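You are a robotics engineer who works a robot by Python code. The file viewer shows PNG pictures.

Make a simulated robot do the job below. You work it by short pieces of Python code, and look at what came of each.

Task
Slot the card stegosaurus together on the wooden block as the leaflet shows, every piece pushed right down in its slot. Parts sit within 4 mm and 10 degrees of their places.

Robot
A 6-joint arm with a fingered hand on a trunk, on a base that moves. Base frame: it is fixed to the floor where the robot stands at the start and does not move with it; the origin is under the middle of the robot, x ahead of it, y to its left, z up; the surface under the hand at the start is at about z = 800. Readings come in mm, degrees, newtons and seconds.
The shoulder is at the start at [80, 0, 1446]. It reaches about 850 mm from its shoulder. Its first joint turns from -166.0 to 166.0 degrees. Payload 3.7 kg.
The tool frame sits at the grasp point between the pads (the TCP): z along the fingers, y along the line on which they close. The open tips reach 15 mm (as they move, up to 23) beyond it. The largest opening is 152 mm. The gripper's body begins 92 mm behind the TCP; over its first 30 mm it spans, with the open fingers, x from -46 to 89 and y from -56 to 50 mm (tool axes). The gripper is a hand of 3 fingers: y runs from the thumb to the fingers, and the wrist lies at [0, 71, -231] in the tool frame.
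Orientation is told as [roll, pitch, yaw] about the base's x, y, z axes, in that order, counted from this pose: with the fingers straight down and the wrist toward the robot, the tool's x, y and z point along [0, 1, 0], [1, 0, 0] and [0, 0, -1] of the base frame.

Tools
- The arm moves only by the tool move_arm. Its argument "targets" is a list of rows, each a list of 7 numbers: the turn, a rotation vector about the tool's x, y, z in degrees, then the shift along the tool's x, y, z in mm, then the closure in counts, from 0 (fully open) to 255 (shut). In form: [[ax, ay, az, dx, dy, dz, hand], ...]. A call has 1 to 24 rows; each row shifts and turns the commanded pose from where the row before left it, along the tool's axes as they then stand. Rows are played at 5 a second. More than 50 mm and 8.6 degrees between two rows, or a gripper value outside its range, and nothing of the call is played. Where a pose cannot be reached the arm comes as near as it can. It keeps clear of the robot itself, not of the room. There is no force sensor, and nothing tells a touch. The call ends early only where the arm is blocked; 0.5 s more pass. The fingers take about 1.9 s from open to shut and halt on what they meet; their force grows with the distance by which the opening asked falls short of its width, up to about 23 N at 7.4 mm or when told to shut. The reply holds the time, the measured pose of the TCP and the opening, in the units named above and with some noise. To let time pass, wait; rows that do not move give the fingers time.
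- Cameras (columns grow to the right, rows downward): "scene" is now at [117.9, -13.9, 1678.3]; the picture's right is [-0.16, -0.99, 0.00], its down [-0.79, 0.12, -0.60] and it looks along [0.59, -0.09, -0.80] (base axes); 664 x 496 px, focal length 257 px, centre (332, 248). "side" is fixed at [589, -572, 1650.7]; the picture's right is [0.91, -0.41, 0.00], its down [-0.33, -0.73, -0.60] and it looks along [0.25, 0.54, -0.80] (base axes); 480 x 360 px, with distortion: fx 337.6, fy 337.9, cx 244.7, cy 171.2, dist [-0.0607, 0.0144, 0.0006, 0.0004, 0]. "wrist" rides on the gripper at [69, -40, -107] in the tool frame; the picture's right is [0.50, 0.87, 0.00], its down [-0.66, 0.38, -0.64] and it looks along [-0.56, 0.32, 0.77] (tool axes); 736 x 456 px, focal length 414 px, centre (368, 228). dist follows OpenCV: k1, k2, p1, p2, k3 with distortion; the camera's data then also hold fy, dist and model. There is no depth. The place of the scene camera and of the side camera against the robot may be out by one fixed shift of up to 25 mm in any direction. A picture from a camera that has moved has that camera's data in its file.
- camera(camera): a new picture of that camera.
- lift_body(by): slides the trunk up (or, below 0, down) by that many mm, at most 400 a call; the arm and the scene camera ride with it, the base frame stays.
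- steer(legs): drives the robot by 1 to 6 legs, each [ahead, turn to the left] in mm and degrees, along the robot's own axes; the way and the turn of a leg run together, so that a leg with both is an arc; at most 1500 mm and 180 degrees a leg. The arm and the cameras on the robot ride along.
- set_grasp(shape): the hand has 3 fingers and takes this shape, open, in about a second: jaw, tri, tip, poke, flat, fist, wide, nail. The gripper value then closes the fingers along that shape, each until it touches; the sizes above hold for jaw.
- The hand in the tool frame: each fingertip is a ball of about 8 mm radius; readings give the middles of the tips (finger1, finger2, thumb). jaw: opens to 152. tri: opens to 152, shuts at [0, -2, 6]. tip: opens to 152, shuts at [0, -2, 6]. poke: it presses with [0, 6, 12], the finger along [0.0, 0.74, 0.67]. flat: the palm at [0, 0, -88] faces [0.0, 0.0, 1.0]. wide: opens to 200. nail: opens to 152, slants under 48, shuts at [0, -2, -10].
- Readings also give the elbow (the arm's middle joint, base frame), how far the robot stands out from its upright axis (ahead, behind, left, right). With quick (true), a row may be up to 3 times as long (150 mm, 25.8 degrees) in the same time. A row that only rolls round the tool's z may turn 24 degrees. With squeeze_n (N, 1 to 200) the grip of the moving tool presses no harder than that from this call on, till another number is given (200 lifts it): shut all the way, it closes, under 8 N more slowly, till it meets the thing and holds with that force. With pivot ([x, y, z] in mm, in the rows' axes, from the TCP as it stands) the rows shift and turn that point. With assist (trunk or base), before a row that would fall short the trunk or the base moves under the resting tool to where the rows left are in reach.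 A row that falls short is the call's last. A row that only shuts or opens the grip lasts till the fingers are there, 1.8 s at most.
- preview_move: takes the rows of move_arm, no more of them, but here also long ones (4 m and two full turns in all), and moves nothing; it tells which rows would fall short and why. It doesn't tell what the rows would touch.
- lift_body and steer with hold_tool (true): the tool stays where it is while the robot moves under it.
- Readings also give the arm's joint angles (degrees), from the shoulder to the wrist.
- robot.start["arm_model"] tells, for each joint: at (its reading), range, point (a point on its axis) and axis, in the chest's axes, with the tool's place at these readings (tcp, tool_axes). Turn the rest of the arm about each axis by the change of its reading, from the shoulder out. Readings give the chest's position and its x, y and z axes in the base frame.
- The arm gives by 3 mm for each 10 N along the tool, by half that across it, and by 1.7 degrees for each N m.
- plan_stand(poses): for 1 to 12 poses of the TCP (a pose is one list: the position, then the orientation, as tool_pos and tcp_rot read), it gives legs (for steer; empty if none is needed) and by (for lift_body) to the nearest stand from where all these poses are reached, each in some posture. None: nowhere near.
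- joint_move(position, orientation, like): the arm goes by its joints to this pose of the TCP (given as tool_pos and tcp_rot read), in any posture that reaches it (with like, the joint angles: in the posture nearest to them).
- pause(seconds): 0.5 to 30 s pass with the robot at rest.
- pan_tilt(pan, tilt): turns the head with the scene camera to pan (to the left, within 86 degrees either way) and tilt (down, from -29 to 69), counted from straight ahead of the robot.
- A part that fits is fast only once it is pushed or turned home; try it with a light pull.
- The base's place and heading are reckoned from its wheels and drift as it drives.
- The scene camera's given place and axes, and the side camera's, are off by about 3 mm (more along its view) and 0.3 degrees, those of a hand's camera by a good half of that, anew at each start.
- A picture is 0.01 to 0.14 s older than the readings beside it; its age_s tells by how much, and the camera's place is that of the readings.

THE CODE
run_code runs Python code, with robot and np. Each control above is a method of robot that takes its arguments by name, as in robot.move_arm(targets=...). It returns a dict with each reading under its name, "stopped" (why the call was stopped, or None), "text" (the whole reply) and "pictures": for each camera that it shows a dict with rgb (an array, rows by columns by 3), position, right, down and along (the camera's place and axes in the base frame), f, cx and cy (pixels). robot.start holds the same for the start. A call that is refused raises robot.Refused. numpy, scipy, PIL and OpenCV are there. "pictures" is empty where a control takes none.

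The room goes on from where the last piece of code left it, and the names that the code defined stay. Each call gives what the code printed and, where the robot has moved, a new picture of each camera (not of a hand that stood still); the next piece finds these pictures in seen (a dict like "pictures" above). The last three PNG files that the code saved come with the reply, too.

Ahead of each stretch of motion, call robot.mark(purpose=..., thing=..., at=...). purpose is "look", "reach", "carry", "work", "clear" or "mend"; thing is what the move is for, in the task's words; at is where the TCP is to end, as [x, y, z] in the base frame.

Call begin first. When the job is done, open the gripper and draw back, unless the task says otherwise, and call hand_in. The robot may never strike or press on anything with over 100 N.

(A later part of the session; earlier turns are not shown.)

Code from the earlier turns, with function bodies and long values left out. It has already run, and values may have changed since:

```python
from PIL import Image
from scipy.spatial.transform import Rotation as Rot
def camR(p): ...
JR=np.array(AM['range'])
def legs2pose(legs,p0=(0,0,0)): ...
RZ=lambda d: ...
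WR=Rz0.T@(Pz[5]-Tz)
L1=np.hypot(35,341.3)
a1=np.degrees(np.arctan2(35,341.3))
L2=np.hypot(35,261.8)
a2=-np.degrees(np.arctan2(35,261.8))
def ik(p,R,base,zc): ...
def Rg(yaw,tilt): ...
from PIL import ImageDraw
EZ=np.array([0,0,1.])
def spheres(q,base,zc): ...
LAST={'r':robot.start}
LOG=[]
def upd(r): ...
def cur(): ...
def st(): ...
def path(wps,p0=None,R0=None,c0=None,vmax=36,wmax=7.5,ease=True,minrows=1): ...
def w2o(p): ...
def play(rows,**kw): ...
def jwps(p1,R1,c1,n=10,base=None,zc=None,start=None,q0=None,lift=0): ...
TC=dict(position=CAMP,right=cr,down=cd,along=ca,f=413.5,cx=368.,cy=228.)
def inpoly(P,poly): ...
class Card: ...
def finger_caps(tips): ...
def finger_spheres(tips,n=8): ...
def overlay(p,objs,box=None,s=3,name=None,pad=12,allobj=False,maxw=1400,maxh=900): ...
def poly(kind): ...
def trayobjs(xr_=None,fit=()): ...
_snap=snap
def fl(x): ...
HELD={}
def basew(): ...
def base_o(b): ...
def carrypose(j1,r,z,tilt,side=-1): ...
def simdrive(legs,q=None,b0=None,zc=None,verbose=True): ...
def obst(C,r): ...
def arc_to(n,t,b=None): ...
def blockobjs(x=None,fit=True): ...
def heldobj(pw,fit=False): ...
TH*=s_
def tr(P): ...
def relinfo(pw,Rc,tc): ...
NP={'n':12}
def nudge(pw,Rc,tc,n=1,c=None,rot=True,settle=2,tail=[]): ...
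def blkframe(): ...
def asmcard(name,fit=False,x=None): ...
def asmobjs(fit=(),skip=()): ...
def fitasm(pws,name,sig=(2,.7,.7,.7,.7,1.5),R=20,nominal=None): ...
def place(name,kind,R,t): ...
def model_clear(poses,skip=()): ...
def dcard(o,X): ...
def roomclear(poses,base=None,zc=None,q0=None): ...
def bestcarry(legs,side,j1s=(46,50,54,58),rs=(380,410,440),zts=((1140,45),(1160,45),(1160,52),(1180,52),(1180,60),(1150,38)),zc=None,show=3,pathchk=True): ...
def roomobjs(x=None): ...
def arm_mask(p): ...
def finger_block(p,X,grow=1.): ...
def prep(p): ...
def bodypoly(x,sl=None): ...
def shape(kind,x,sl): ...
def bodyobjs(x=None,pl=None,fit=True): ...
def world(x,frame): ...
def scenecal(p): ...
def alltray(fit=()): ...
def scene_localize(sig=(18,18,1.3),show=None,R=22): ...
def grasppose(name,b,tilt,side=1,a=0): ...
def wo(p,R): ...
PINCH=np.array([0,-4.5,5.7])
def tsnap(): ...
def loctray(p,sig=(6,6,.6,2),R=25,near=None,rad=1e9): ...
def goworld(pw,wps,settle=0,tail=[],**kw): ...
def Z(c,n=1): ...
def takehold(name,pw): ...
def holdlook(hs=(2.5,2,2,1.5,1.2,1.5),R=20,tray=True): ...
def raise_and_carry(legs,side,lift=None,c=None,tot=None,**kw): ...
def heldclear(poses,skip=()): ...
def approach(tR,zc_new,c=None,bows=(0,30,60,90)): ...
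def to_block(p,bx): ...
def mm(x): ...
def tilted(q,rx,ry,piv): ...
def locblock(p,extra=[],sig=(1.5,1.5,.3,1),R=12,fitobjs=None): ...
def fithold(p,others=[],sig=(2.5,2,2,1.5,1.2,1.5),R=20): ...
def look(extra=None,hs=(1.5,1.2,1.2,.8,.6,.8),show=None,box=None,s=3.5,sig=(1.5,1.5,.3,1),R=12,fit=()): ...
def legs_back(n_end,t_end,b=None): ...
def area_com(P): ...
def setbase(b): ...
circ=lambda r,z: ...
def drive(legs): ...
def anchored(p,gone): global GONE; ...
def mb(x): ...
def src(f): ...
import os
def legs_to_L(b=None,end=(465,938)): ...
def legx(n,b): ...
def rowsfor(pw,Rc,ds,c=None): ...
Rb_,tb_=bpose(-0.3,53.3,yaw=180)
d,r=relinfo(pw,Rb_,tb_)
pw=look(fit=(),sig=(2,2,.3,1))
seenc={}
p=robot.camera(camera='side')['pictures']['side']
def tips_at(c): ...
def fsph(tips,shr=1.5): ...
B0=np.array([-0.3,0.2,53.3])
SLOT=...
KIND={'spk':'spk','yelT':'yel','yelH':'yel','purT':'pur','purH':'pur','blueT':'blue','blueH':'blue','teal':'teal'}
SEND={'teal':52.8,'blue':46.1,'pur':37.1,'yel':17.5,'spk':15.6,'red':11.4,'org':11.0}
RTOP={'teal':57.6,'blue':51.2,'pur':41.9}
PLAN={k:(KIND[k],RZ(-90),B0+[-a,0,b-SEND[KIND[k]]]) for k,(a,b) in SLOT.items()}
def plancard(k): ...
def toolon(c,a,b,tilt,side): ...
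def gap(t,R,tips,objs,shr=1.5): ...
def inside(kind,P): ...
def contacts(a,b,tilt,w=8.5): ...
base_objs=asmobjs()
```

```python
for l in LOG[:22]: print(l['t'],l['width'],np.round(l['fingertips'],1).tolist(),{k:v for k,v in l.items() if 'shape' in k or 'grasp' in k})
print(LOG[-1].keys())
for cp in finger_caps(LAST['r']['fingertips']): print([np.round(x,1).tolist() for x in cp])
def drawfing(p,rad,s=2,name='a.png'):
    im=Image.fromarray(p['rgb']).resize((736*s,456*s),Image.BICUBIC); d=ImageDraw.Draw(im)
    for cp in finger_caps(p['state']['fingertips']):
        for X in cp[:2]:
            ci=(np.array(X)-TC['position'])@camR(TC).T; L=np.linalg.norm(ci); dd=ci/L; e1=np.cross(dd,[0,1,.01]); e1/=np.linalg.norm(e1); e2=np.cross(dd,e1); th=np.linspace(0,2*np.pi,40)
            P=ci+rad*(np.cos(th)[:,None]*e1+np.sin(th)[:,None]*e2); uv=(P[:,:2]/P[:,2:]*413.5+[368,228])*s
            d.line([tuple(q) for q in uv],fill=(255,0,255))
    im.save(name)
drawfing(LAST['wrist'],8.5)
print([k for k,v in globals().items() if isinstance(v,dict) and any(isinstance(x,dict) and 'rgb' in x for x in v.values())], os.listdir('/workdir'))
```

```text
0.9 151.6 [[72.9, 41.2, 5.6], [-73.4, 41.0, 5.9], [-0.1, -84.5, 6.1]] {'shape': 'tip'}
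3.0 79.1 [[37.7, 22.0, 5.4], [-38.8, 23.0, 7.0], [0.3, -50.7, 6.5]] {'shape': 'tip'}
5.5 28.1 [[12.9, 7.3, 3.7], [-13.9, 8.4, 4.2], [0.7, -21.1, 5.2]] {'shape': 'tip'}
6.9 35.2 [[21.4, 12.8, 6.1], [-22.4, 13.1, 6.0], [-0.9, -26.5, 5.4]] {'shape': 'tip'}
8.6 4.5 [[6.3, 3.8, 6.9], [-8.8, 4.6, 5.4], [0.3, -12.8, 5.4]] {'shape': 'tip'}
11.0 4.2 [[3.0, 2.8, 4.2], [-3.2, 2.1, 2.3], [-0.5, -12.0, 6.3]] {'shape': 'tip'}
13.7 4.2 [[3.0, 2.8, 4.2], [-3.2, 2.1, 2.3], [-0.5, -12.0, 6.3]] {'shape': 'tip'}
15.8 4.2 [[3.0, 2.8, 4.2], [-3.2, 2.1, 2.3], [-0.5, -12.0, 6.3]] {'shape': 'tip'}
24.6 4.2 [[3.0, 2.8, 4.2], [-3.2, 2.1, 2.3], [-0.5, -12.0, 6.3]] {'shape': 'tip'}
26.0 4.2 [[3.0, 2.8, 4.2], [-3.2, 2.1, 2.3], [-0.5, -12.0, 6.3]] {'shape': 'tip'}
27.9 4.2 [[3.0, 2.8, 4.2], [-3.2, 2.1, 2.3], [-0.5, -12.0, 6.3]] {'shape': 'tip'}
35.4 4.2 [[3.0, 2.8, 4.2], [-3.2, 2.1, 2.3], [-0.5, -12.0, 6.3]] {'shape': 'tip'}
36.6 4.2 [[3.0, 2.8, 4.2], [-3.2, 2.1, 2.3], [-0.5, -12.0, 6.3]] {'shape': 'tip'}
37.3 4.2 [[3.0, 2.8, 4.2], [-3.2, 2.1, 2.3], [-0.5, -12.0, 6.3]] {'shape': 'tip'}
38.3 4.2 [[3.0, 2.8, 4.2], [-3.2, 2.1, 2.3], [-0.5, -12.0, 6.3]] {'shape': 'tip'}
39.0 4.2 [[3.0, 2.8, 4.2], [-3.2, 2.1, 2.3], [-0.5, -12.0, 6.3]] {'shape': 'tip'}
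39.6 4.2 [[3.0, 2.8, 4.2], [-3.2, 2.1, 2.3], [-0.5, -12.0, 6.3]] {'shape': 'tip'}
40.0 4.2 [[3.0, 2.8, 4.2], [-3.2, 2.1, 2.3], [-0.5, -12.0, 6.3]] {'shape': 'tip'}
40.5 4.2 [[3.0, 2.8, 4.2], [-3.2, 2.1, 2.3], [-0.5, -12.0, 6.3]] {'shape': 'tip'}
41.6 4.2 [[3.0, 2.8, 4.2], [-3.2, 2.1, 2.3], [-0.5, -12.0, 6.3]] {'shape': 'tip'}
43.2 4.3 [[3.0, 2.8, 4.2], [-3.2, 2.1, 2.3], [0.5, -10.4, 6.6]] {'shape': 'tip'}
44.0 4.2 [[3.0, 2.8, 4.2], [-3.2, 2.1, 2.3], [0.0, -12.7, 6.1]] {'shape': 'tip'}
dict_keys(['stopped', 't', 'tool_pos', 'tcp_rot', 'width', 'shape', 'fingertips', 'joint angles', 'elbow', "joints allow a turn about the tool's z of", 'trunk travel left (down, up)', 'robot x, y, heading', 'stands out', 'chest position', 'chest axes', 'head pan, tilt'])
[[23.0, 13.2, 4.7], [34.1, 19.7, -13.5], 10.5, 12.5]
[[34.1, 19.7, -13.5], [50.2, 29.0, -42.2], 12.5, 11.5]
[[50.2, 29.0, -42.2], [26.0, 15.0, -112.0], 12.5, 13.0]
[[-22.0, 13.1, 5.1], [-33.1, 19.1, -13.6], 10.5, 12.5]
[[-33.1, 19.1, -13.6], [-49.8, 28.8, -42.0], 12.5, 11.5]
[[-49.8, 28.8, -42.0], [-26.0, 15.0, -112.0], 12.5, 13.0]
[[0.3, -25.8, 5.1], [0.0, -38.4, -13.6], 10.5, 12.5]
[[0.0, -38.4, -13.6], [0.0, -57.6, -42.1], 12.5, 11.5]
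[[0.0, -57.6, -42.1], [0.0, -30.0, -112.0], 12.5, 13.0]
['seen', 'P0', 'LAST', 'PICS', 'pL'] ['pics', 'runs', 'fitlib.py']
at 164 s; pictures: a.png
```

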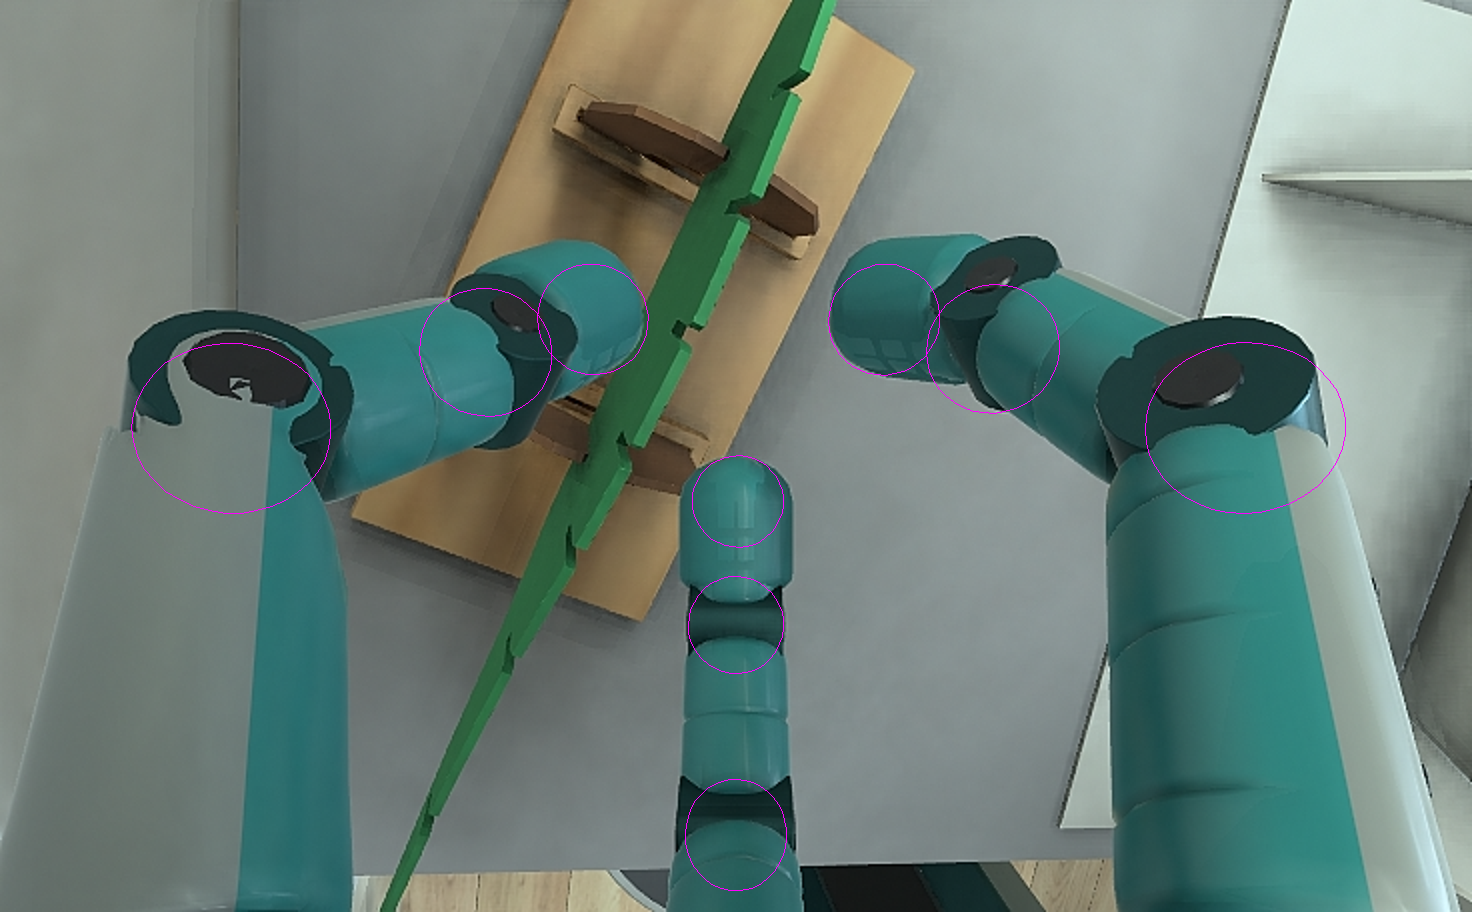

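```python
def fsph(tips,shr=0):
    S=[]
    for tp in tips:
        tp=np.array(tp,float); ang=min((30,150,-90),key=lambda a:abs((np.degrees(np.arctan2(tp[1],tp[0]))-a+180)%360-180)); e=np.array([np.cos(np.radians(ang)),np.sin(np.radians(ang)),0]); l=np.cross(EZ,e); r=tp@e
        J2=e*np.interp(r,[4,8,15.6,26,51,84],[22.5,26,31.5,38.6,58,82])+EZ*np.interp(r,[8,26,84],[-12,-13.5,-15.5]); J1=e*np.interp(r,[4,8,15.6,26,51,84],[40,43,50,57.6,70,71])+EZ*np.interp(r,[8,26,84],[-39,-42,-49])
        for f in np.linspace(0,1,6):
            for s in (-1,1): S.append(np.r_[tp+f*(J2-tp)+s*l*(0.7 if f==0 else 2),8.4])
        for f in np.linspace(0,1,7)[1:]: S.append(np.r_[J2+f*(J1-J2),9+1.5*f])
        for f in np.linspace(0,1,7)[1:]: S.append(np.r_[J1+f*(e*30-EZ*112-J1),12])
    return np.vstack([S,[[76,-44,-116,24],[0,0,-125,48]]])
_FS={}
def gap(t,R,tips,objs):
    key=str(tips)
    if key not in _FS: _FS[key]=fsph(tips)
    S=_FS[key]; C=S[:,:3]@R.T+t; return {o.name:round(float((dcard(o,C)-S[:,3]).min()),1) for o in objs}
def pinchsearch(k,nb,sides=(1,-1),tilts=(10,20,30,40),cl=232,mg=1.5,ar=(-38,0.1),edge=2.5,top=2):
    c=plancard(k); kind=PLAN[k][0]; objs=[o for o in base_objs if o.name=='body']+[plancard(n) for n in nb]
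    for side in sides:
        for tilt in tilts:
            res=[]
            for a in np.arange(ar[0],ar[1],2):
                for b in np.arange(10,66,1):
                    m=inside(kind,contacts(a,b,tilt,8)).min()
                    if m<edge or inside(kind,contacts(a,b+4,tilt,8)).min()>edge+.5: continue
                    t,R=toolon(c,a,b,tilt,side)
                    for h in range(0,30,2):
                        g=gap(t+EZ*h,R,tips_at(cl),objs)
                        if min(g.values())>mg: res.append((h,-min(g.values()),a,b,round(m,1),min(g,key=g.get))); break
            res.sort(); print(k,side,tilt,[tuple(float(x) for x in r[:5])+r[5:] for r in res[:top]])
for k,nb in [('teal',[]),('blueT',['teal']),('purT',['blueT','teal']),('yelT',['purT']),('yelH',['purH']),('spk',['yelT'])]: pinchsearch(k,nb,tilts=(0,15,30,45))
```

```text
teal 1 0 [(14.0, -2.6, -28.0, 59.0, 2.6, 'body'), (14.0, -2.2, -28.0, 58.0, 3.4, 'body')]
teal 1 15 [(0.0, -2.2, -30.0, 59.0, 2.6, 'body'), (0.0, -1.9, -30.0, 58.0, 2.8, 'body')]
teal 1 30 [(0.0, -10.9, -36.0, 32.0, 2.7, 'body'), (0.0, -10.8, -36.0, 29.0, 2.5, 'body')]
teal 1 45 [(0.0, -16.5, -36.0, 35.0, 3.7, 'body'), (0.0, -16.5, -36.0, 36.0, 3.5, 'body')]
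teal -1 0 [(14.0, -2.6, -28.0, 59.0, 2.6, 'body'), (14.0, -2.2, -28.0, 58.0, 3.4, 'body')]
teal -1 15 [(0.0, -2.2, -30.0, 59.0, 2.6, 'body'), (0.0, -1.9, -30.0, 58.0, 2.8, 'body')]
teal -1 30 [(0.0, -10.9, -36.0, 32.0, 2.7, 'body'), (0.0, -10.8, -36.0, 29.0, 2.5, 'body')]
teal -1 45 [(0.0, -16.5, -36.0, 35.0, 3.7, 'body'), (0.0, -16.5, -36.0, 36.0, 3.5, 'body')]
blueT 1 0 [(16.0, -2.3, -14.0, 58.0, 3.3, 'body'), (16.0, -2.3, -12.0, 58.0, 3.3, 'body')]
blueT 1 15 [(10.0, -1.8, -24.0, 53.0, 3.2, 'body'), (12.0, -2.2, -24.0, 52.0, 3.7, 'body')]
blueT 1 30 [(6.0, -2.4, -26.0, 54.0, 2.5, 'teal'), (6.0, -1.9, -26.0, 53.0, 2.7, 'teal')]
blueT 1 45 [(8.0, -2.4, -28.0, 52.0, 2.6, 'teal'), (8.0, -2.3, -26.0, 53.0, 2.6, 'teal')]
blueT -1 0 [(16.0, -2.0, -2.0, 58.0, 3.3, 'body'), (16.0, -2.0, 0.0, 58.0, 3.3, 'body')]
blueT -1 15 [(16.0, -2.1, -24.0, 53.0, 3.2, 'body'), (16.0, -1.7, -24.0, 52.0, 3.7, 'body')]
blueT -1 30 [(0.0, -2.9, -26.0, 54.0, 2.5, 'body'), (0.0, -2.7, -26.0, 52.0, 3.0, 'body')]
blueT -1 45 [(0.0, -3.7, -28.0, 52.0, 2.6, 'teal'), (0.0, -3.5, -28.0, 51.0, 2.8, 'teal')]
purT 1 0 [(16.0, -3.2, -14.0, 50.0, 2.8, 'body'), (16.0, -2.3, -14.0, 49.0, 3.6, 'body')]
purT 1 15 [(14.0, -2.8, -16.0, 48.0, 2.7, 'body'), (14.0, -2.7, -14.0, 48.0, 2.7, 'body')]
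purT 1 30 [(14.0, -1.8, -20.0, 45.0, 2.6, 'blueT'), (14.0, -1.7, -18.0, 46.0, 2.8, 'blueT')]
purT 1 45 [(14.0, -1.7, -22.0, 44.0, 2.6, 'blueT'), (16.0, -2.2, -22.0, 43.0, 2.8, 'blueT')]
purT -1 0 [(16.0, -2.8, 0.0, 50.0, 2.8, 'body'), (16.0, -1.9, 0.0, 49.0, 3.8, 'body')]
purT -1 15 [(18.0, -2.6, -2.0, 48.0, 2.7, 'body'), (18.0, -1.9, 0.0, 48.0, 2.7, 'body')]
purT -1 30 [(20.0, -2.7, -20.0, 45.0, 2.6, 'body'), (20.0, -2.3, -18.0, 46.0, 2.8, 'body')]
purT -1 45 [(0.0, -2.3, -22.0, 44.0, 2.6, 'blueT'), (0.0, -2.1, -22.0, 43.0, 2.8, 'blueT')]
yelT 1 0 [(20.0, -1.8, -2.0, 30.0, 2.7, 'body'), (20.0, -1.8, 0.0, 30.0, 3.2, 'body')]
yelT 1 15 [(20.0, -1.9, -8.0, 28.0, 2.5, 'body'), (20.0, -1.8, -10.0, 26.0, 2.9, 'body')]
yelT 1 30 [(18.0, -2.1, -12.0, 25.0, 2.6, 'body'), (18.0, -1.8, -12.0, 24.0, 2.7, 'body')]
yelT 1 45 [(12.0, -2.2, -14.0, 21.0, 2.6, 'purT'), (14.0, -2.5, -14.0, 20.0, 2.8, 'purT')]
yelT -1 0 [(14.0, -3.1, 0.0, 30.0, 3.2, 'body'), (14.0, -2.3, 0.0, 29.0, 4.2, 'body')]
yelT -1 15 [(16.0, -2.8, -2.0, 28.0, 3.2, 'body'), (16.0, -2.2, -2.0, 27.0, 4.2, 'body')]
yelT -1 30 [(18.0, -2.7, -4.0, 26.0, 3.2, 'body'), (18.0, -2.6, -2.0, 26.0, 3.2, 'body')]
yelT -1 45 [(18.0, -2.8, -6.0, 25.0, 2.6, 'body'), (18.0, -2.7, -12.0, 25.0, 2.6, 'body')]
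yelH 1 0 [(12.0, -1.8, 0.0, 30.0, 3.2, 'body'), (14.0, -2.4, 0.0, 29.0, 4.2, 'body')]
yelH 1 15 [(14.0, -1.6, 0.0, 28.0, 3.2, 'body'), (16.0, -1.9, 0.0, 27.0, 4.2, 'body')]
yelH 1 30 [(18.0, -2.0, -2.0, 26.0, 3.2, 'body'), (20.0, -2.6, -2.0, 25.0, 4.2, 'body')]
yelH 1 45 [(20.0, -2.4, -4.0, 25.0, 2.6, 'body'), (20.0, -1.9, -6.0, 25.0, 2.6, 'body')]
yelH -1 0 [(24.0, -2.9, -2.0, 30.0, 2.7, 'body'), (24.0, -2.9, 0.0, 30.0, 3.2, 'body')]
yelH -1 15 [(24.0, -2.8, -8.0, 28.0, 2.5, 'body'), (24.0, -2.6, -10.0, 26.0, 2.9, 'body')]
yelH -1 30 [(20.0, -1.9, -12.0, 25.0, 2.6, 'body'), (20.0, -1.6, -12.0, 24.0, 2.7, 'body')]
yelH -1 45 [(12.0, -2.9, -14.0, 21.0, 2.6, 'body'), (12.0, -2.0, -14.0, 20.0, 2.8, 'body')]
spk 1 0 [(14.0, -2.6, -6.0, 26.0, 2.7, 'body'), (14.0, -2.2, -4.0, 26.0, 3.3, 'body')]
spk 1 15 [(16.0, -2.9, -2.0, 25.0, 2.9, 'body'), (16.0, -2.8, -8.0, 23.0, 3.2, 'body')]
spk 1 30 [(18.0, -2.9, -8.0, 21.0, 2.6, 'body'), (18.0, -2.7, -2.0, 23.0, 2.7, 'body')]
spk 1 45 [(18.0, -2.1, -8.0, 20.0, 2.6, 'body'), (20.0, -2.7, -6.0, 20.0, 2.6, 'body')]
spk -1 0 [(14.0, -2.1, -6.0, 26.0, 2.7, 'body'), (14.0, -1.6, -10.0, 26.0, 2.7, 'body')]
spk -1 15 [(16.0, -2.3, -8.0, 23.0, 3.2, 'body'), (16.0, -2.3, -6.0, 24.0, 2.6, 'body')]
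spk -1 30 [(18.0, -2.4, -8.0, 21.0, 2.6, 'body'), (18.0, -2.2, -2.0, 23.0, 2.7, 'body')]
spk -1 45 [(18.0, -1.6, -8.0, 20.0, 2.6, 'body'), (20.0, -2.2, -6.0, 20.0, 2.6, 'body')]
at 164 s; pictures: none, as the robot has not moved
```

```python
def reach(t,R,b,cmin=12,up=45,dmax=600):
    """best trunk heights for world tool pose t,R (and the hover above it) from base b"""
    bo=base_o(b); to,Ro=wo(t,R); res=[]
    for zc in range(1050,1471-up,10):
        s,d=ik(to,Ro,bo,zc)
        if d>dmax: continue
        for q,m in s:
            if m>4: res.append((min(obst(*spheres(q,bo,zc)).values()),zc,d,m,q))
    return res
def rs(res,cmin=12):
    if not res: return '--'
    bb=max(res,key=lambda x:x[0]); ok=[x[1] for x in res if x[0]>cmin]
    return f'c{bb[0]:.0f}@{bb[1]}'+(f'({ok[0]}-{ok[-1]} m{max(x[3] for x in res if x[0]>cmin):.0f})' if ok else '')
FS=[(158,0,0),(158,80,0),(158,160,0),(158,240,0)]; LS=[(615,905,-25),(690,895,-50)]
opts={'teal':[(-30,56,20,0),(-30,54,30,0),(-30,54,45,0)],'blueT':[(-24,53,18,10),(-26,52,30,6),(-27,51,45,6)],'purT':[(-15,47,15,14),(-19,45,30,14),(-22,43,45,12)],'yelT':[(0,29,0,16),(-2,27,15,16),(-13,21,45,12)],'spk':[(-2,25,0,15),(-2,24,15,16)]}
opts['blueH']=opts['blueT']; opts['purH']=opts['purT']; opts['yelH']=opts['yelT']
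for k in ['teal','blueH','blueT','purH','purT','yelH','yelT','spk']:
    for side in (1,-1):
        for a,b,tilt,h in opts[k]:
            t,R=toolon(plancard(k),a,b,tilt,side); print(f'{k:6s}',side,tilt,' | '.join(rs(reach(t+EZ*h,R,bb)) for bb in FS+LS))
```

```text
teal   1 20 -- | -- | -- | -- | c124@1100(1070-1420 m38) | c124@1280(1160-1420 m31)
teal   1 30 -- | -- | -- | c-10@1220 | c128@1050(1050-1420 m36) | c132@1130(1130-1420 m31)
teal   1 45 -- | -- | c-29@1190 | c3@1320 | c97@1050(1050-1420 m39) | c97@1050(1050-1420 m34)
teal   -1 20 -- | c20@1280(1270-1280 m33) | c55@1370(1320-1370 m43) | c65@1400(1340-1400 m46) | -- | --
teal   -1 30 c-0@1220 | c44@1360(1320-1360 m43) | c59@1420(1350-1420 m52) | c45@1420(1370-1420 m55) | -- | --
teal   -1 45 c3@1310 | c19@1400(1390-1400 m36) | c11@1420 | c4@1420 | -- | --
blueH  1 18 -- | -- | -- | -- | c123@1050(1050-1420 m37) | c126@1180(1130-1420 m30)
blueH  1 30 -- | -- | -- | c21@1300(1290-1300 m19) | c117@1050(1050-1420 m34) | c126@1100(1090-1420 m30)
blueH  1 45 -- | -- | c-2@1280 | c22@1370(1360-1370 m30) | c91@1050(1050-1420 m38) | c93@1050(1050-1420 m34)
blueH  -1 18 -- | c48@1330(1290-1330 m38) | c60@1380(1320-1380 m45) | c67@1400(1330-1400 m44) | -- | --
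blueH  -1 30 c38@1320(1290-1320 m38) | c56@1400(1330-1400 m52) | c49@1420(1360-1420 m55) | c42@1420(1370-1420 m55) | -- | --
blueH  -1 45 c19@1370(1360-1370 m34) | c19@1420(1410-1420 m43) | c8@1420 | c4@1420 | -- | --
blueT  1 18 -- | -- | -- | -- | c107@1290(1130-1420 m40) | c107@1310(1200-1420 m33)
blueT  1 30 -- | -- | -- | -- | c122@1180(1100-1420 m39) | c122@1370(1160-1420 m32)
blueT  1 45 -- | -- | -- | c-8@1260 | c110@1050(1050-1420 m41) | c110@1090(1090-1420 m34)
blueT  -1 18 -- | -- | c30@1280(1260-1280 m33) | c48@1340(1300-1340 m40) | -- | --
blueT  -1 30 -- | c27@1300(1290-1300 m32) | c52@1380(1330-1380 m46) | c63@1420(1350-1420 m53) | c96@1390(1390-1390 m5) | --
blueT  -1 45 c-8@1230 | c18@1360(1360-1360 m30) | c27@1420(1400-1420 m41) | c14@1420(1420-1420 m48) | c62@1390(1380-1390 m6) | --
purH   1 15 -- | -- | -- | -- | c121@1410(1050-1420 m39) | c123@1140(1060-1420 m30)
purH   1 30 -- | -- | c-8@1220 | c27@1330(1320-1330 m22) | c108@1050(1050-1420 m33) | c124@1080(1050-1420 m29)
purH   1 45 -- | c-25@1180 | c10@1330 | c22@1390(1380-1390 m33) | c87@1050(1050-1420 m38) | c87@1050(1050-1420 m33)
purH   -1 15 -- | c40@1320(1280-1320 m39) | c59@1370(1310-1370 m42) | c64@1380(1320-1380 m40) | -- | --
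purH   -1 30 c46@1360(1310-1360 m45) | c57@1420(1350-1420 m54) | c44@1420(1370-1420 m56) | c40@1420(1370-1420 m54) | -- | --
purH   -1 45 c18@1400(1390-1400 m36) | c10@1420 | c3@1420 | c0@1420 | -- | --
purT   1 15 -- | -- | -- | -- | c86@1310(1160-1420 m42) | c86@1330(1220-1420 m36)
purT   1 30 -- | -- | -- | -- | c106@1350(1130-1420 m42) | c106@1380(1180-1420 m35)
purT   1 45 -- | -- | -- | -- | c123@1060(1060-1420 m42) | c123@1120(1120-1420 m34)
purT   -1 15 -- | -- | -- | -- | -- | --
purT   -1 30 -- | -- | c30@1320(1300-1320 m35) | c51@1380(1340-1380 m43) | c100@1420(1420-1420 m6) | --
purT   -1 45 -- | c1@1290 | c22@1380(1370-1380 m34) | c26@1420(1400-1420 m42) | c73@1420(1400-1420 m8) | --
yelH   1 0 -- | -- | -- | -- | -- | c109@1050(1050-1380 m34)
yelH   1 15 -- | -- | -- | -- | c118@1320(1050-1320 m35) | c124@1050(1050-1420 m32)
yelH   1 45 -- | c-23@1270 | c-7@1350 | c7@1400 | c77@1050(1050-1380 m37) | c77@1050(1050-1420 m33)
yelH   -1 0 -- | -- | -- | -- | -- | --
yelH   -1 15 c22@1270(1260-1270 m32) | c36@1340(1320-1340 m37) | c41@1360(1330-1360 m41) | c38@1350(1320-1350 m38) | -- | --
yelH   -1 45 c1@1420 | c-11@1420 | c-14@1420 | c-15@1420 | -- | --
yelT   1 0 -- | -- | -- | -- | c46@1300(1200-1420 m36) | c46@1340(1260-1420 m31)
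yelT   1 15 -- | -- | -- | -- | c61@1330(1180-1420 m43) | c61@1350(1230-1420 m40)
yelT   1 45 -- | -- | -- | -- | c105@1420(1080-1420 m46) | c105@1420(1130-1420 m37)
yelT   -1 0 -- | -- | -- | -- | -- | --
yelT   -1 15 -- | -- | -- | -- | c44@1420(1420-1420 m4) | --
yelT   -1 45 -- | -- | c-14@1280 | c2@1350 | c71@1420(1400-1420 m8) | --
spk    1 0 -- | -- | -- | -- | c29@1360(1250-1420 m30) | c29@1390(1290-1420 m26)
spk    1 15 -- | -- | -- | -- | c43@1370(1220-1420 m39) | c43@1380(1260-1420 m37)
spk    -1 0 -- | -- | -- | -- | -- | --
spk    -1 15 -- | -- | -- | -- | -- | --
at 164 s; pictures: none, as the robot has not moved
```

```python
def traycard(n): return [o for o in alltray() if o.name==n][0]
def cbest(t,R,b,up=40):
    r=reach(t,R,b,up=up,dmax=600); return max([x[0] for x in r]) if r else -99
PIN={'teal':lambda tl:(-30,54),'blue':lambda tl:(-26,52),'pur':lambda tl:(-21,44)}
jobs=[('teal','teal'),('blue1','blueH'),('blue2','blueT'),('pur1','purH'),('pur2','purT')]
for tb in (60,100,140,180):
  for hd in (-15,0):
    b=(158,tb,hd); s=''
    for src_,dst in jobs:
        best_=[]
        for tl in (25,30,35,40,45):
            a,bb=PIN[KIND[dst]](tl); c1=cbest(*toolon(traycard(src_),a,bb,tl,-1),b); t,R=toolon(plancard(dst),a,bb,tl,-1); c2=cbest(t+EZ*8,R,b); best_.append((round(min(c1,c2)),tl))
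        s+=f' {dst}:'+','.join(f'{c}' for c,tl in best_)
    print(b,s)
```

```text
(158, 60, -15)  teal:17,33,38,27,16 blueH:41,48,44,33,23 blueT:-99,-99,12,13,8 purH:54,49,45,34,17 purT:-99,-99,-99,-99,-31
(158, 60, 0)  teal:33,49,44,33,23 blueH:50,57,53,42,26 blueT:-99,13,26,22,18 purH:58,53,49,32,16 purT:-99,-99,-99,-13,-10
(158, 100, -15)  teal:41,49,44,34,24 blueH:53,59,55,44,27 blueT:-99,-99,32,27,16 purH:62,57,45,29,14 purT:-99,-99,-14,-2,-8
(158, 100, 0)  teal:51,59,47,43,27 blueH:69,64,53,37,21 blueT:-99,-99,38,34,24 purH:60,55,39,24,10 purT:-99,-16,1,6,1
(158, 140, -15)  teal:55,62,50,39,29 blueH:65,68,50,34,19 blueT:-99,-99,-99,35,25 purH:66,53,37,23,8 purT:-99,-3,14,11,7
(158, 140, 0)  teal:60,59,55,38,23 blueH:73,60,44,30,16 blueT:-99,-99,-99,38,28 purH:66,48,33,19,6 purT:-7,14,21,19,9
(158, 180, -15)  teal:67,63,52,36,21 blueH:71,58,43,29,15 blueT:-99,-99,-99,-99,31 purH:66,48,33,19,5 purT:4,15,32,20,17
(158, 180, 0)  teal:66,63,46,31,17 blueH:72,53,39,26,13 blueT:-99,-99,-99,-99,30 purH:61,44,30,17,4 purT:15,25,35,32,21
at 164 s; pictures: none, as the robot has not moved
```

```python
LANE=127
def legs_back(n_end,t_end,b=None):
    b=basew() if b is None else b; l1=arc_to(462,938,b); b1=np.array(legs2pose([l1],b)); r_=(b1[0]-LANE)/(1-np.sin(np.radians(b1[2]))); tu=90-b1[2]
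    l2=[-r_*np.radians(tu),tu]; b2=np.array(legs2pose([l2],b1)); return [fl(l1),fl(l2),fl(arc_to(n_end,t_end,b2))]
print(basew())
legs=legs_back(127,130); print(legs); b3=np.array(legs2pose(legs,basew())); tot=legs+[[48,-b3[2]]]
g,Rg_=toolon(traycard('teal'),-30,54,30,-1)
bc=bestcarry(tot,-1,j1s=(46,54,62),rs=(380,410,440),zts=((1140,30),(1160,30),(1160,40),(1180,40)),zc=1447,show=6)
pc,Rc=carrypose(*bc[1:5],side=-1)
for lf in (0,30):
    poses,rows=path(jwps(pc,Rc,200,n=8,lift=lf),vmax=45); print(roomclear(poses),model_clear(poses).round(),len(rows))
```

```text
[593.5 916.8 -31. ]
[[-136.49115834993933, 43.736118738213804], [-579.3140626563926, 77.30190990004934], [-389.11732920727604, 0.0]]
(25, 62, 380, 1140, 30, {'leaf': 44, 'wall': 85, 'shelf': 25, 'handle': 91, 'cab': 302, 'chair': 460})
(23, 62, 380, 1160, 40, {'leaf': 54, 'wall': 78, 'shelf': 23, 'handle': 90, 'cab': 302, 'chair': 460})
(10, 62, 380, 1160, 30, {'leaf': 51, 'wall': 85, 'shelf': 10, 'handle': 101, 'cab': 302, 'chair': 460})
(7, 62, 380, 1180, 40, {'leaf': 51, 'wall': 78, 'shelf': 7, 'handle': 103, 'cab': 302, 'chair': 460})
(5, 62, 410, 1160, 40, {'leaf': 49, 'wall': 59, 'shelf': 5, 'handle': 83, 'cab': 302, 'chair': 460})
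(4, 54, 380, 1160, 40, {'leaf': 64, 'wall': 39, 'shelf': 4, 'handle': 42, 'cab': 302, 'chair': 460})
{'leaf': 53, 'wall': 94, 'shelf': 72, 'handle': 206} [ 43.  74. 110. 150. 190. 230. 250.] 7
{'leaf': 53, 'wall': 91, 'shelf': 48, 'handle': 204} [ 46.  84. 123. 162. 199. 234. 250.] 7
at 164 s; pictures: none, as the robot has not moved
```

```python
def legs_back(n_end,t_end,b=None):
    b=basew() if b is None else b; h=np.radians(b[2]); L=(b[0]-462)/np.cos(h/2); l1=[-L*((h/2)/np.sin(h/2) if abs(h)>1e-3 else 1),-b[2]]
    b1=np.array(legs2pose([l1],b)); l2=[-(b1[0]-LANE)*np.pi/2,90]; b2=np.array(legs2pose([l2],b1)); return [fl(l1),fl(l2),fl(arc_to(n_end,t_end,b2))]
legs=legs_back(127,130); print(legs); b3=np.array(legs2pose(legs,basew())); tot=legs+[[48,-b3[2]]]
bc=bestcarry(tot,-1,j1s=(54,58,62),rs=(380,410),zts=((1140,30),(1160,30),(1160,40)),zc=1447,show=2)
pc,Rc=carrypose(*bc[1:5],side=-1)
poses,rows=path(jwps(pc,Rc,200,n=8),vmax=45); w=roomclear(poses); print(w,model_clear(poses).round())
assert bc[0]>28 and min(w.values())>28
robot.mark(purpose='reach',thing='teal rib',at=fl(w2o(g)))
play(rows); ok=drive(legs); print(ok)
scene_localize(show='a.png'); print(basew())
```

```text
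[[-138.15782089928376, 31.038028638263143], [-526.2167694762903, 90.0], [-488.28744338093725, 0.0]]
(52, 62, 380, 1160, 40, {'leaf': 54, 'wall': 151, 'shelf': 52, 'handle': 130, 'cab': 302, 'chair': 460})
(45, 62, 410, 1140, 30, {'leaf': 45, 'wall': 139, 'shelf': 45, 'handle': 122, 'cab': 302, 'chair': 460})
{'leaf': 54, 'wall': 93, 'shelf': 73, 'handle': 206} [ 43.  77. 115. 156. 198. 240. 261.]
odometry [148.8 128.5  92.1] taken [137.9 129.4  91. ]
True
coarse [0.82, 0.79] fit [(345, 0.37, 0.88)]
localize [3.9 8.7 1.3] [0.2 0.3 0.1] q 0.88
base [133.3 127.1  89.8]
[133.3 127.1  89.8]
at 174 s; pictures: scene, wrist, side, a.png
```

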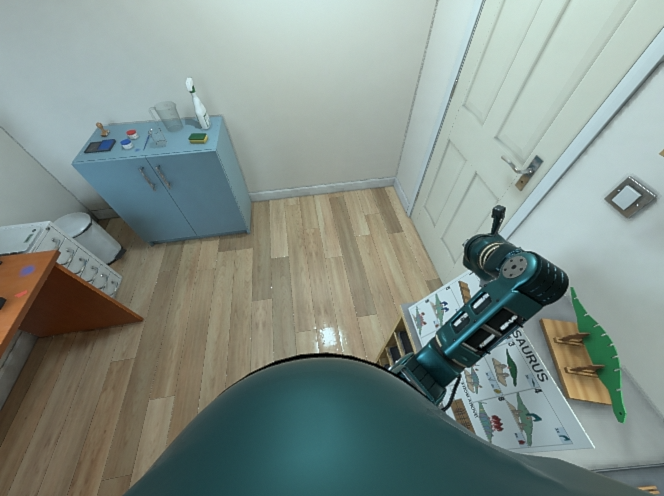

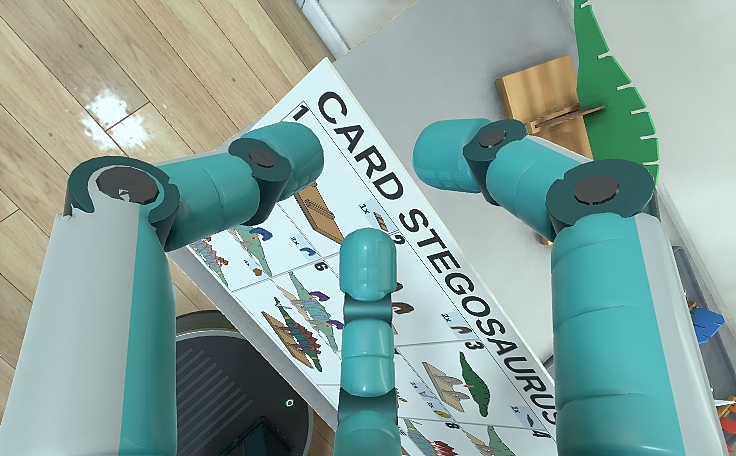

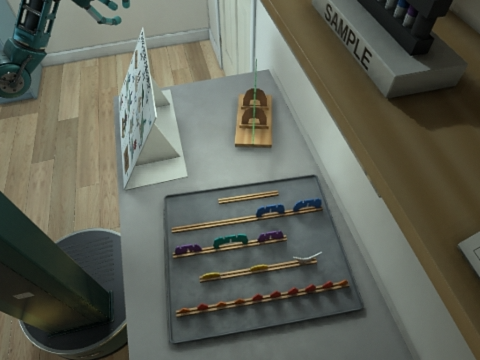

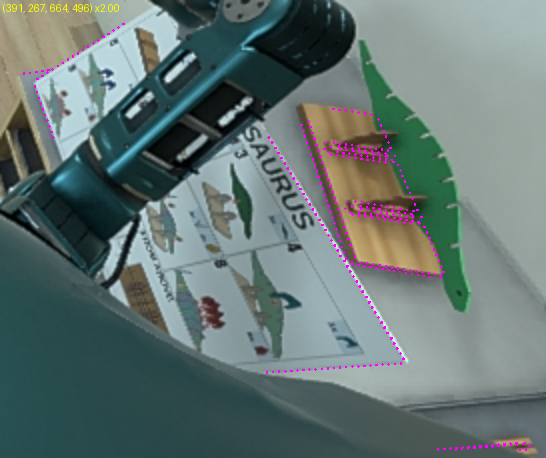

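```python
p=tsnap(); pw=locblock(p,asmobjs(('all',))+roomobjs()[:1],sig=(10,10,1,1.5),R=20); print(basew())
overlay(pw,blockobjs()+asmobjs(('all',))+roomobjs(),box=(150,0,736,456),s=1.6,name='a.png')
b=basew(); r_=157-b[0]; leg=[r_*np.radians(b[2]),-b[2]]; print(leg,legs2pose([leg],b)); simdrive([leg])
```

```text
block fit [(819, 0.27, 0.94)] shift [ 8.7 -0.1  0.1 -0.3  0.1 -0. ]
[124.2 128.2  89.6]
[np.float64(51.357028776147125), np.float64(-89.60139072311928)] (np.float64(156.99920525910062), np.float64(160.786944272408), np.float64(0.0))
  leg (51, np.float64(-89.6)) -> [157.  160.8   0. ] tcp [ 546. -271. 1162.]
{'leaf': 67, 'wall': 323, 'shelf': 117, 'handle': 481, 'cab': 303, 'chair': 457}
at 174 s; pictures: a.png
```

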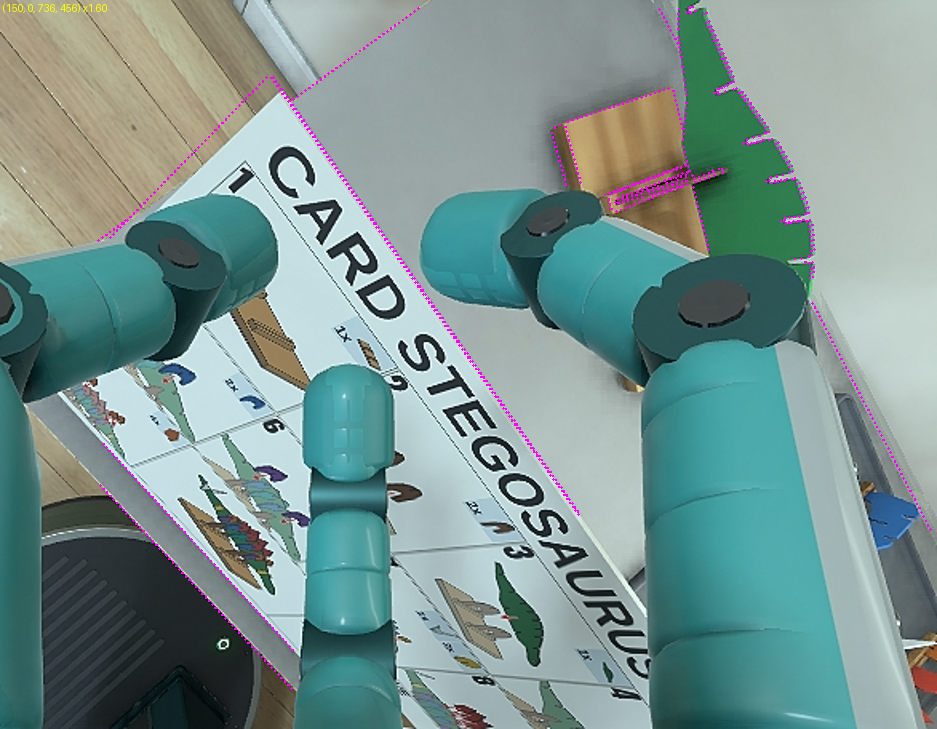

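```python
ok=drive([fl(leg)]); print(ok); st()
scene_localize(sig=(8,8,1.3),show='a.png'); print(basew())
p=tsnap(); b_=basew(); pw=loctray(p,sig=(10,10,1,1.5),R=25); overlay(pw,alltray(('all','rails')),box=(0,0,736,456),s=1.4,name='b.png')
```

```text
odometry [157.1 162.5  -0.7] taken [157.  161.6  -0.3]
True
{'t': 178.5, 'tool_pos': [492.1, -313.4, 1160.3], 'tcp_rot': [40.3, -0.1, -159.8], 'width': 34.8, 'fingertips': [[21.8, 13.1, 5.9], [-22.0, 13.1, 6.1], [0.5, -24.1, 6.5]], 'joint angles': [62.1, 26.5, 0.0, 114.1, 40.6, -98.0, 96.4], 'robot x, y, heading': [166.6, 167.2, -7.8], 'chest position': [169.3, 168.5, 1446.7]}
coarse [0.87] fit [(1205, 0.27, 0.94)]
localize [-4.  -7.6 -0.7] [0.2 0.2 0. ] q 0.94
base [160.8 166.2   0.3]
[160.8 166.2   0.3]
coarse [0.89] fit [(885, 0.13, 0.88)]
tray shift [ 2.5  1.   0.1 -0.5] sd [0.1 0.1 0.  0.2] base [158.9 165.3   0.3] dz -0.5
at 179 s; pictures: scene, wrist, side, a.png, b.png
```

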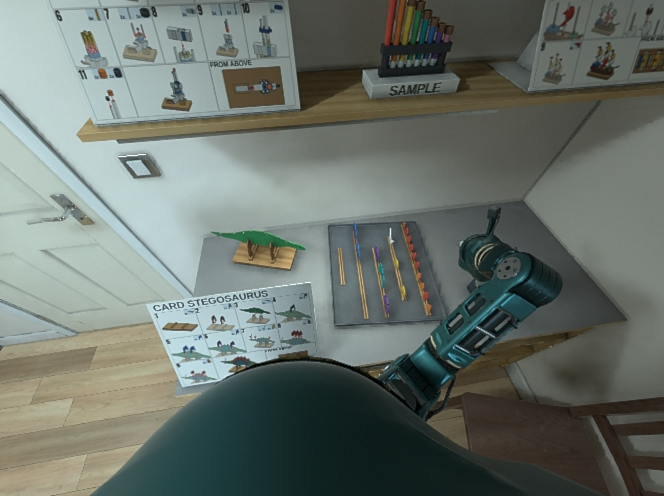

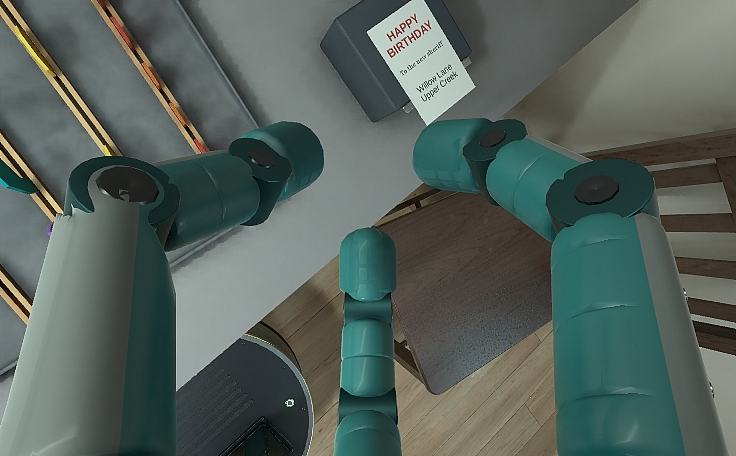

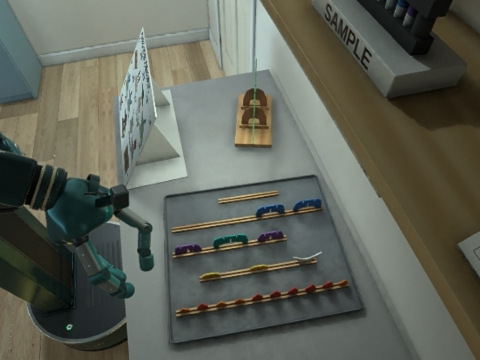

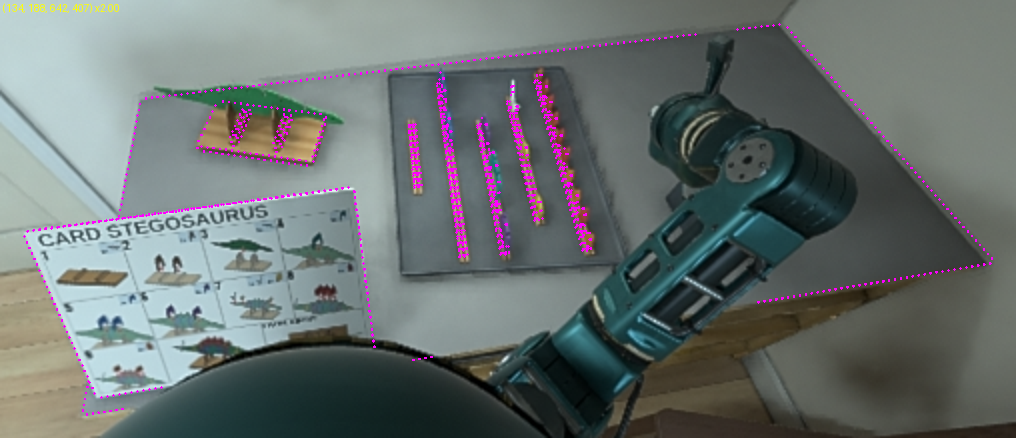

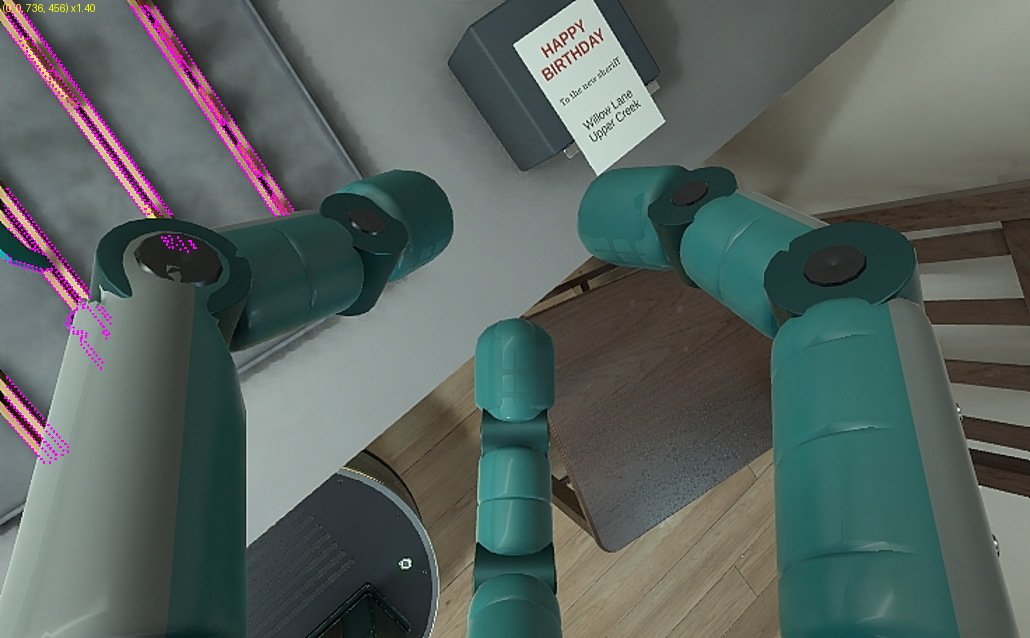

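```python
b=basew()
for src_,dst in jobs:
    for tl in (25,30,35,40,45):
        a,bb=PIN[KIND[dst]](tl); r1=reach(*toolon(traycard(src_),a,bb,tl,-1),b,up=0,dmax=598); t,R=toolon(plancard(dst),a,bb,tl,-1); r2=reach(t,R,b,up=0,dmax=598)
        print(dst,tl,'pick',rs(r1,25),'place',rs(r2,20))
```

```text
teal 25 pick c199@1410(1280-1410 m26) place c52@1390(1350-1390 m47)
teal 30 pick c205@1420(1270-1420 m28) place c57@1420(1370-1420 m49)
teal 35 pick c208@1430(1240-1430 m32) place c46@1430(1390-1430 m49)
teal 40 pick c206@1420(1220-1430 m33) place c36@1440(1420-1440 m43)
teal 45 pick c205@1410(1180-1430 m34) place c25@1450(1450-1450 m32)
blueH 25 pick c113@1290(1090-1290 m28) place c65@1420(1360-1420 m51)
blueH 30 pick c123@1320(1070-1320 m33) place c60@1440(1380-1440 m53)
blueH 35 pick c130@1340(1050-1340 m35) place c49@1450(1400-1450 m53)
blueH 40 pick c135@1350(1050-1350 m38) place c38@1460(1430-1460 m47)
blueH 45 pick c139@1360(1050-1360 m40) place c22@1460(1460-1460 m37)
blueT 25 pick -- place c40@1350(1330-1350 m38)
blueT 30 pick -- place c50@1380(1350-1380 m42)
blueT 35 pick -- place c38@1390(1370-1390 m43)
blueT 40 pick -- place c35@1410(1390-1410 m41)
blueT 45 pick c83@1120(1050-1120 m33) place c18@1410
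purH 25 pick c189@1370(1370-1470 m23) place c61@1430(1370-1430 m52)
purH 30 pick c188@1360(1360-1470 m24) place c56@1450(1400-1450 m50)
purH 35 pick c185@1340(1340-1470 m25) place c44@1460(1420-1460 m49)
purH 40 pick c183@1330(1320-1470 m26) place c33@1470(1450-1470 m42)
purH 45 pick c182@1320(1300-1470 m28) place c16@1470
purT 25 pick c139@1200(1080-1200 m17) place c-2@1260
purT 30 pick c144@1240(1070-1240 m22) place c14@1310
purT 35 pick c149@1270(1050-1270 m27) place c16@1330
purT 40 pick c154@1290(1050-1290 m31) place c13@1350
purT 45 pick c157@1300(1050-1300 m33) place c3@1360
at 179 s; pictures: none, as the robot has not moved
```

```python
def tsnap():
    NP['n']+=1; p=_snap('w%d'%NP['n'],'wrist',2); p['tealrib']=True; p=prep(p); LAST['wrist']=p; return p
g,Rg_=toolon(traycard('teal'),-30,54,30,-1)
hov=g+EZ*42-Rg_[:,2]*10
dz=approach(wo(hov,Rg_),1405,c=205); upd(robot.lift_body(by=-dz))
pw=loctray(tsnap(),sig=(4,4,.5,2),R=15); print(pw['tool'][0]-hov)
overlay(pw,alltray(('all','rails')),box=(0,0,736,456),s=1.6,name='a.png')
```

```text
approach {'leaf': 201, 'wall': 339, 'shelf': 218, 'handle': 876, 'model': 291} bow 0 end [  46.   31.    0.   63.   49. -100.   45.] {'leaf': 194, 'wall': 339, 'shelf': 321, 'handle': 876}
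coarse [0.95] fit [(1788, 0.16, 0.97)]
tray shift [-1.3  1.4  0.1 -0.6] sd [0. 0. 0. 0.] base [159.5 165.2   0.1] dz -1.1
[-0.7 -0.2 -1. ]
at 182 s; pictures: scene, wrist, side, a.png
```

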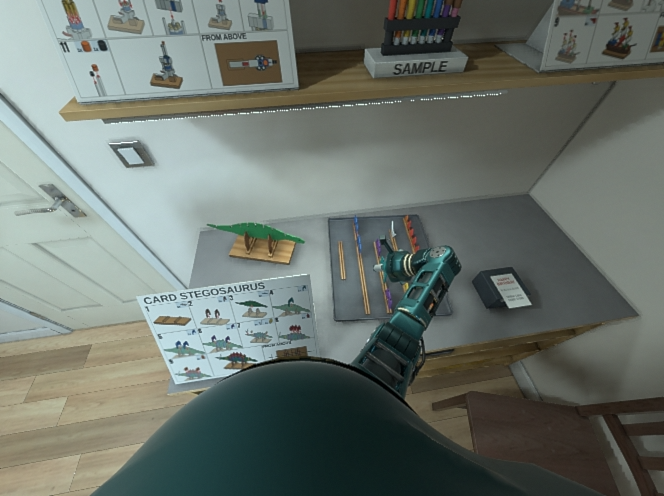

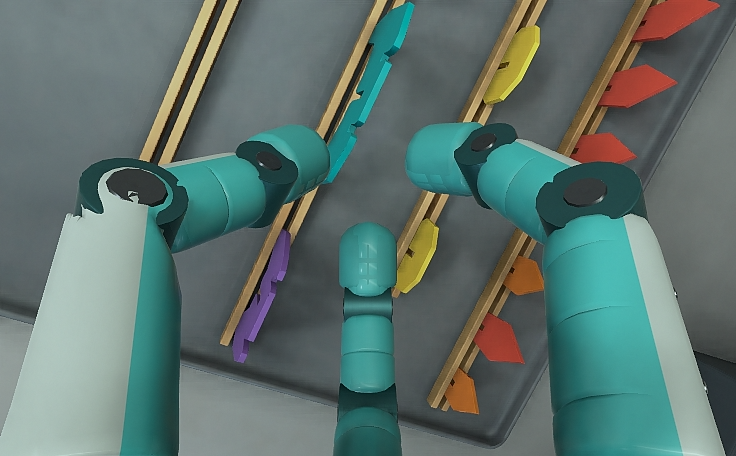

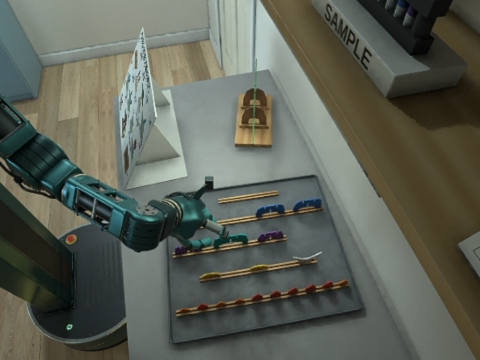

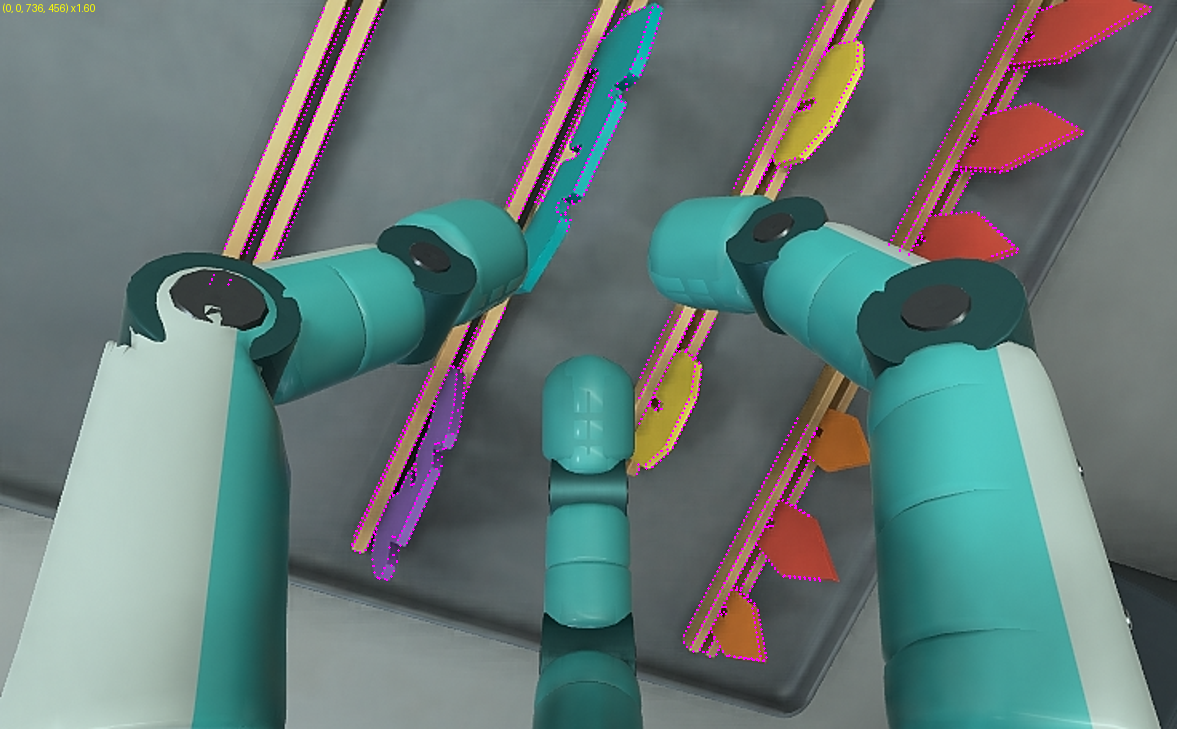

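```python
def pinch(name,a,b,tilt,side,pw,cl=208,show=True):
    c=traycard(name); g,R=toolon(c,a,b,tilt,side); others=[o for o in trayobjs() if getattr(o,'name',None)!=name]
    for i,o in enumerate(others): o.name=getattr(o,'name',None) or 'rail%d'%i
    gp=gap(g,R,tips_at(cl),others); k=min(gp,key=gp.get); print('nearest',k,gp[k]); assert gp[k]>2
    t0=pw['tool'][0]; mid=g+(t0-g)*0.5; mid=mid-c.R[:,1]*((mid-g)@c.R[:,1])
    goworld(pw,[(mid,R,cl),(g,R,cl)],vmax=20,settle=2)
    pw=loctray(tsnap(),sig=(2,2,.3,2),R=10); t0,R0=pw['tool']; e=R0.T@(g-t0); print('err',e,Rot.from_matrix(R0.T@R).as_rotvec(degrees=True))
    assert np.abs(e).max()<5
    pq=dict(pw); pq['tool']=(g,R0); takehold(name,pq)
    play([[0,0,0]+fl(e)+[218]]+Z(253)+Z(253,2))
    pw=holdlook(hs=(2,1.5,1.5,1,1,1)); print(LAST['r']['fingertips'])
    if show: overlay(pw,alltray()+[heldobj(pw,True)],box=(230,0,530,330),s=2.7,name='a.png')
    return pw
pw=pinch('teal',-30,54,30,-1,pw)
```

```text
nearest pur1 17.3
coarse [0.93] fit [(2096, 0.22, 0.96)]
tray shift [ 0.2 -0.3 -0.1 -0.6] sd [0. 0. 0. 0.] base [159.  164.7   0.2] dz -1.7
err [-0.9  0.4  0.5] [-0.1 -0.1  0.1]
held fit [(234, 0.08, 0.97)] q 0.97 change [-0.1 -0.7 -0.   0.2 -1.   1.9] | pinch in card [-30.2   1.   52.1], normal in tool [0.001, -1.0, 0.004], tilt 29.4
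[[6.3, 3.4, 5.0], [-5.8, 3.4, 5.5], [-0.8, -9.5, 6.8]]
at 185 s; pictures: scene, wrist, side, a.png
```

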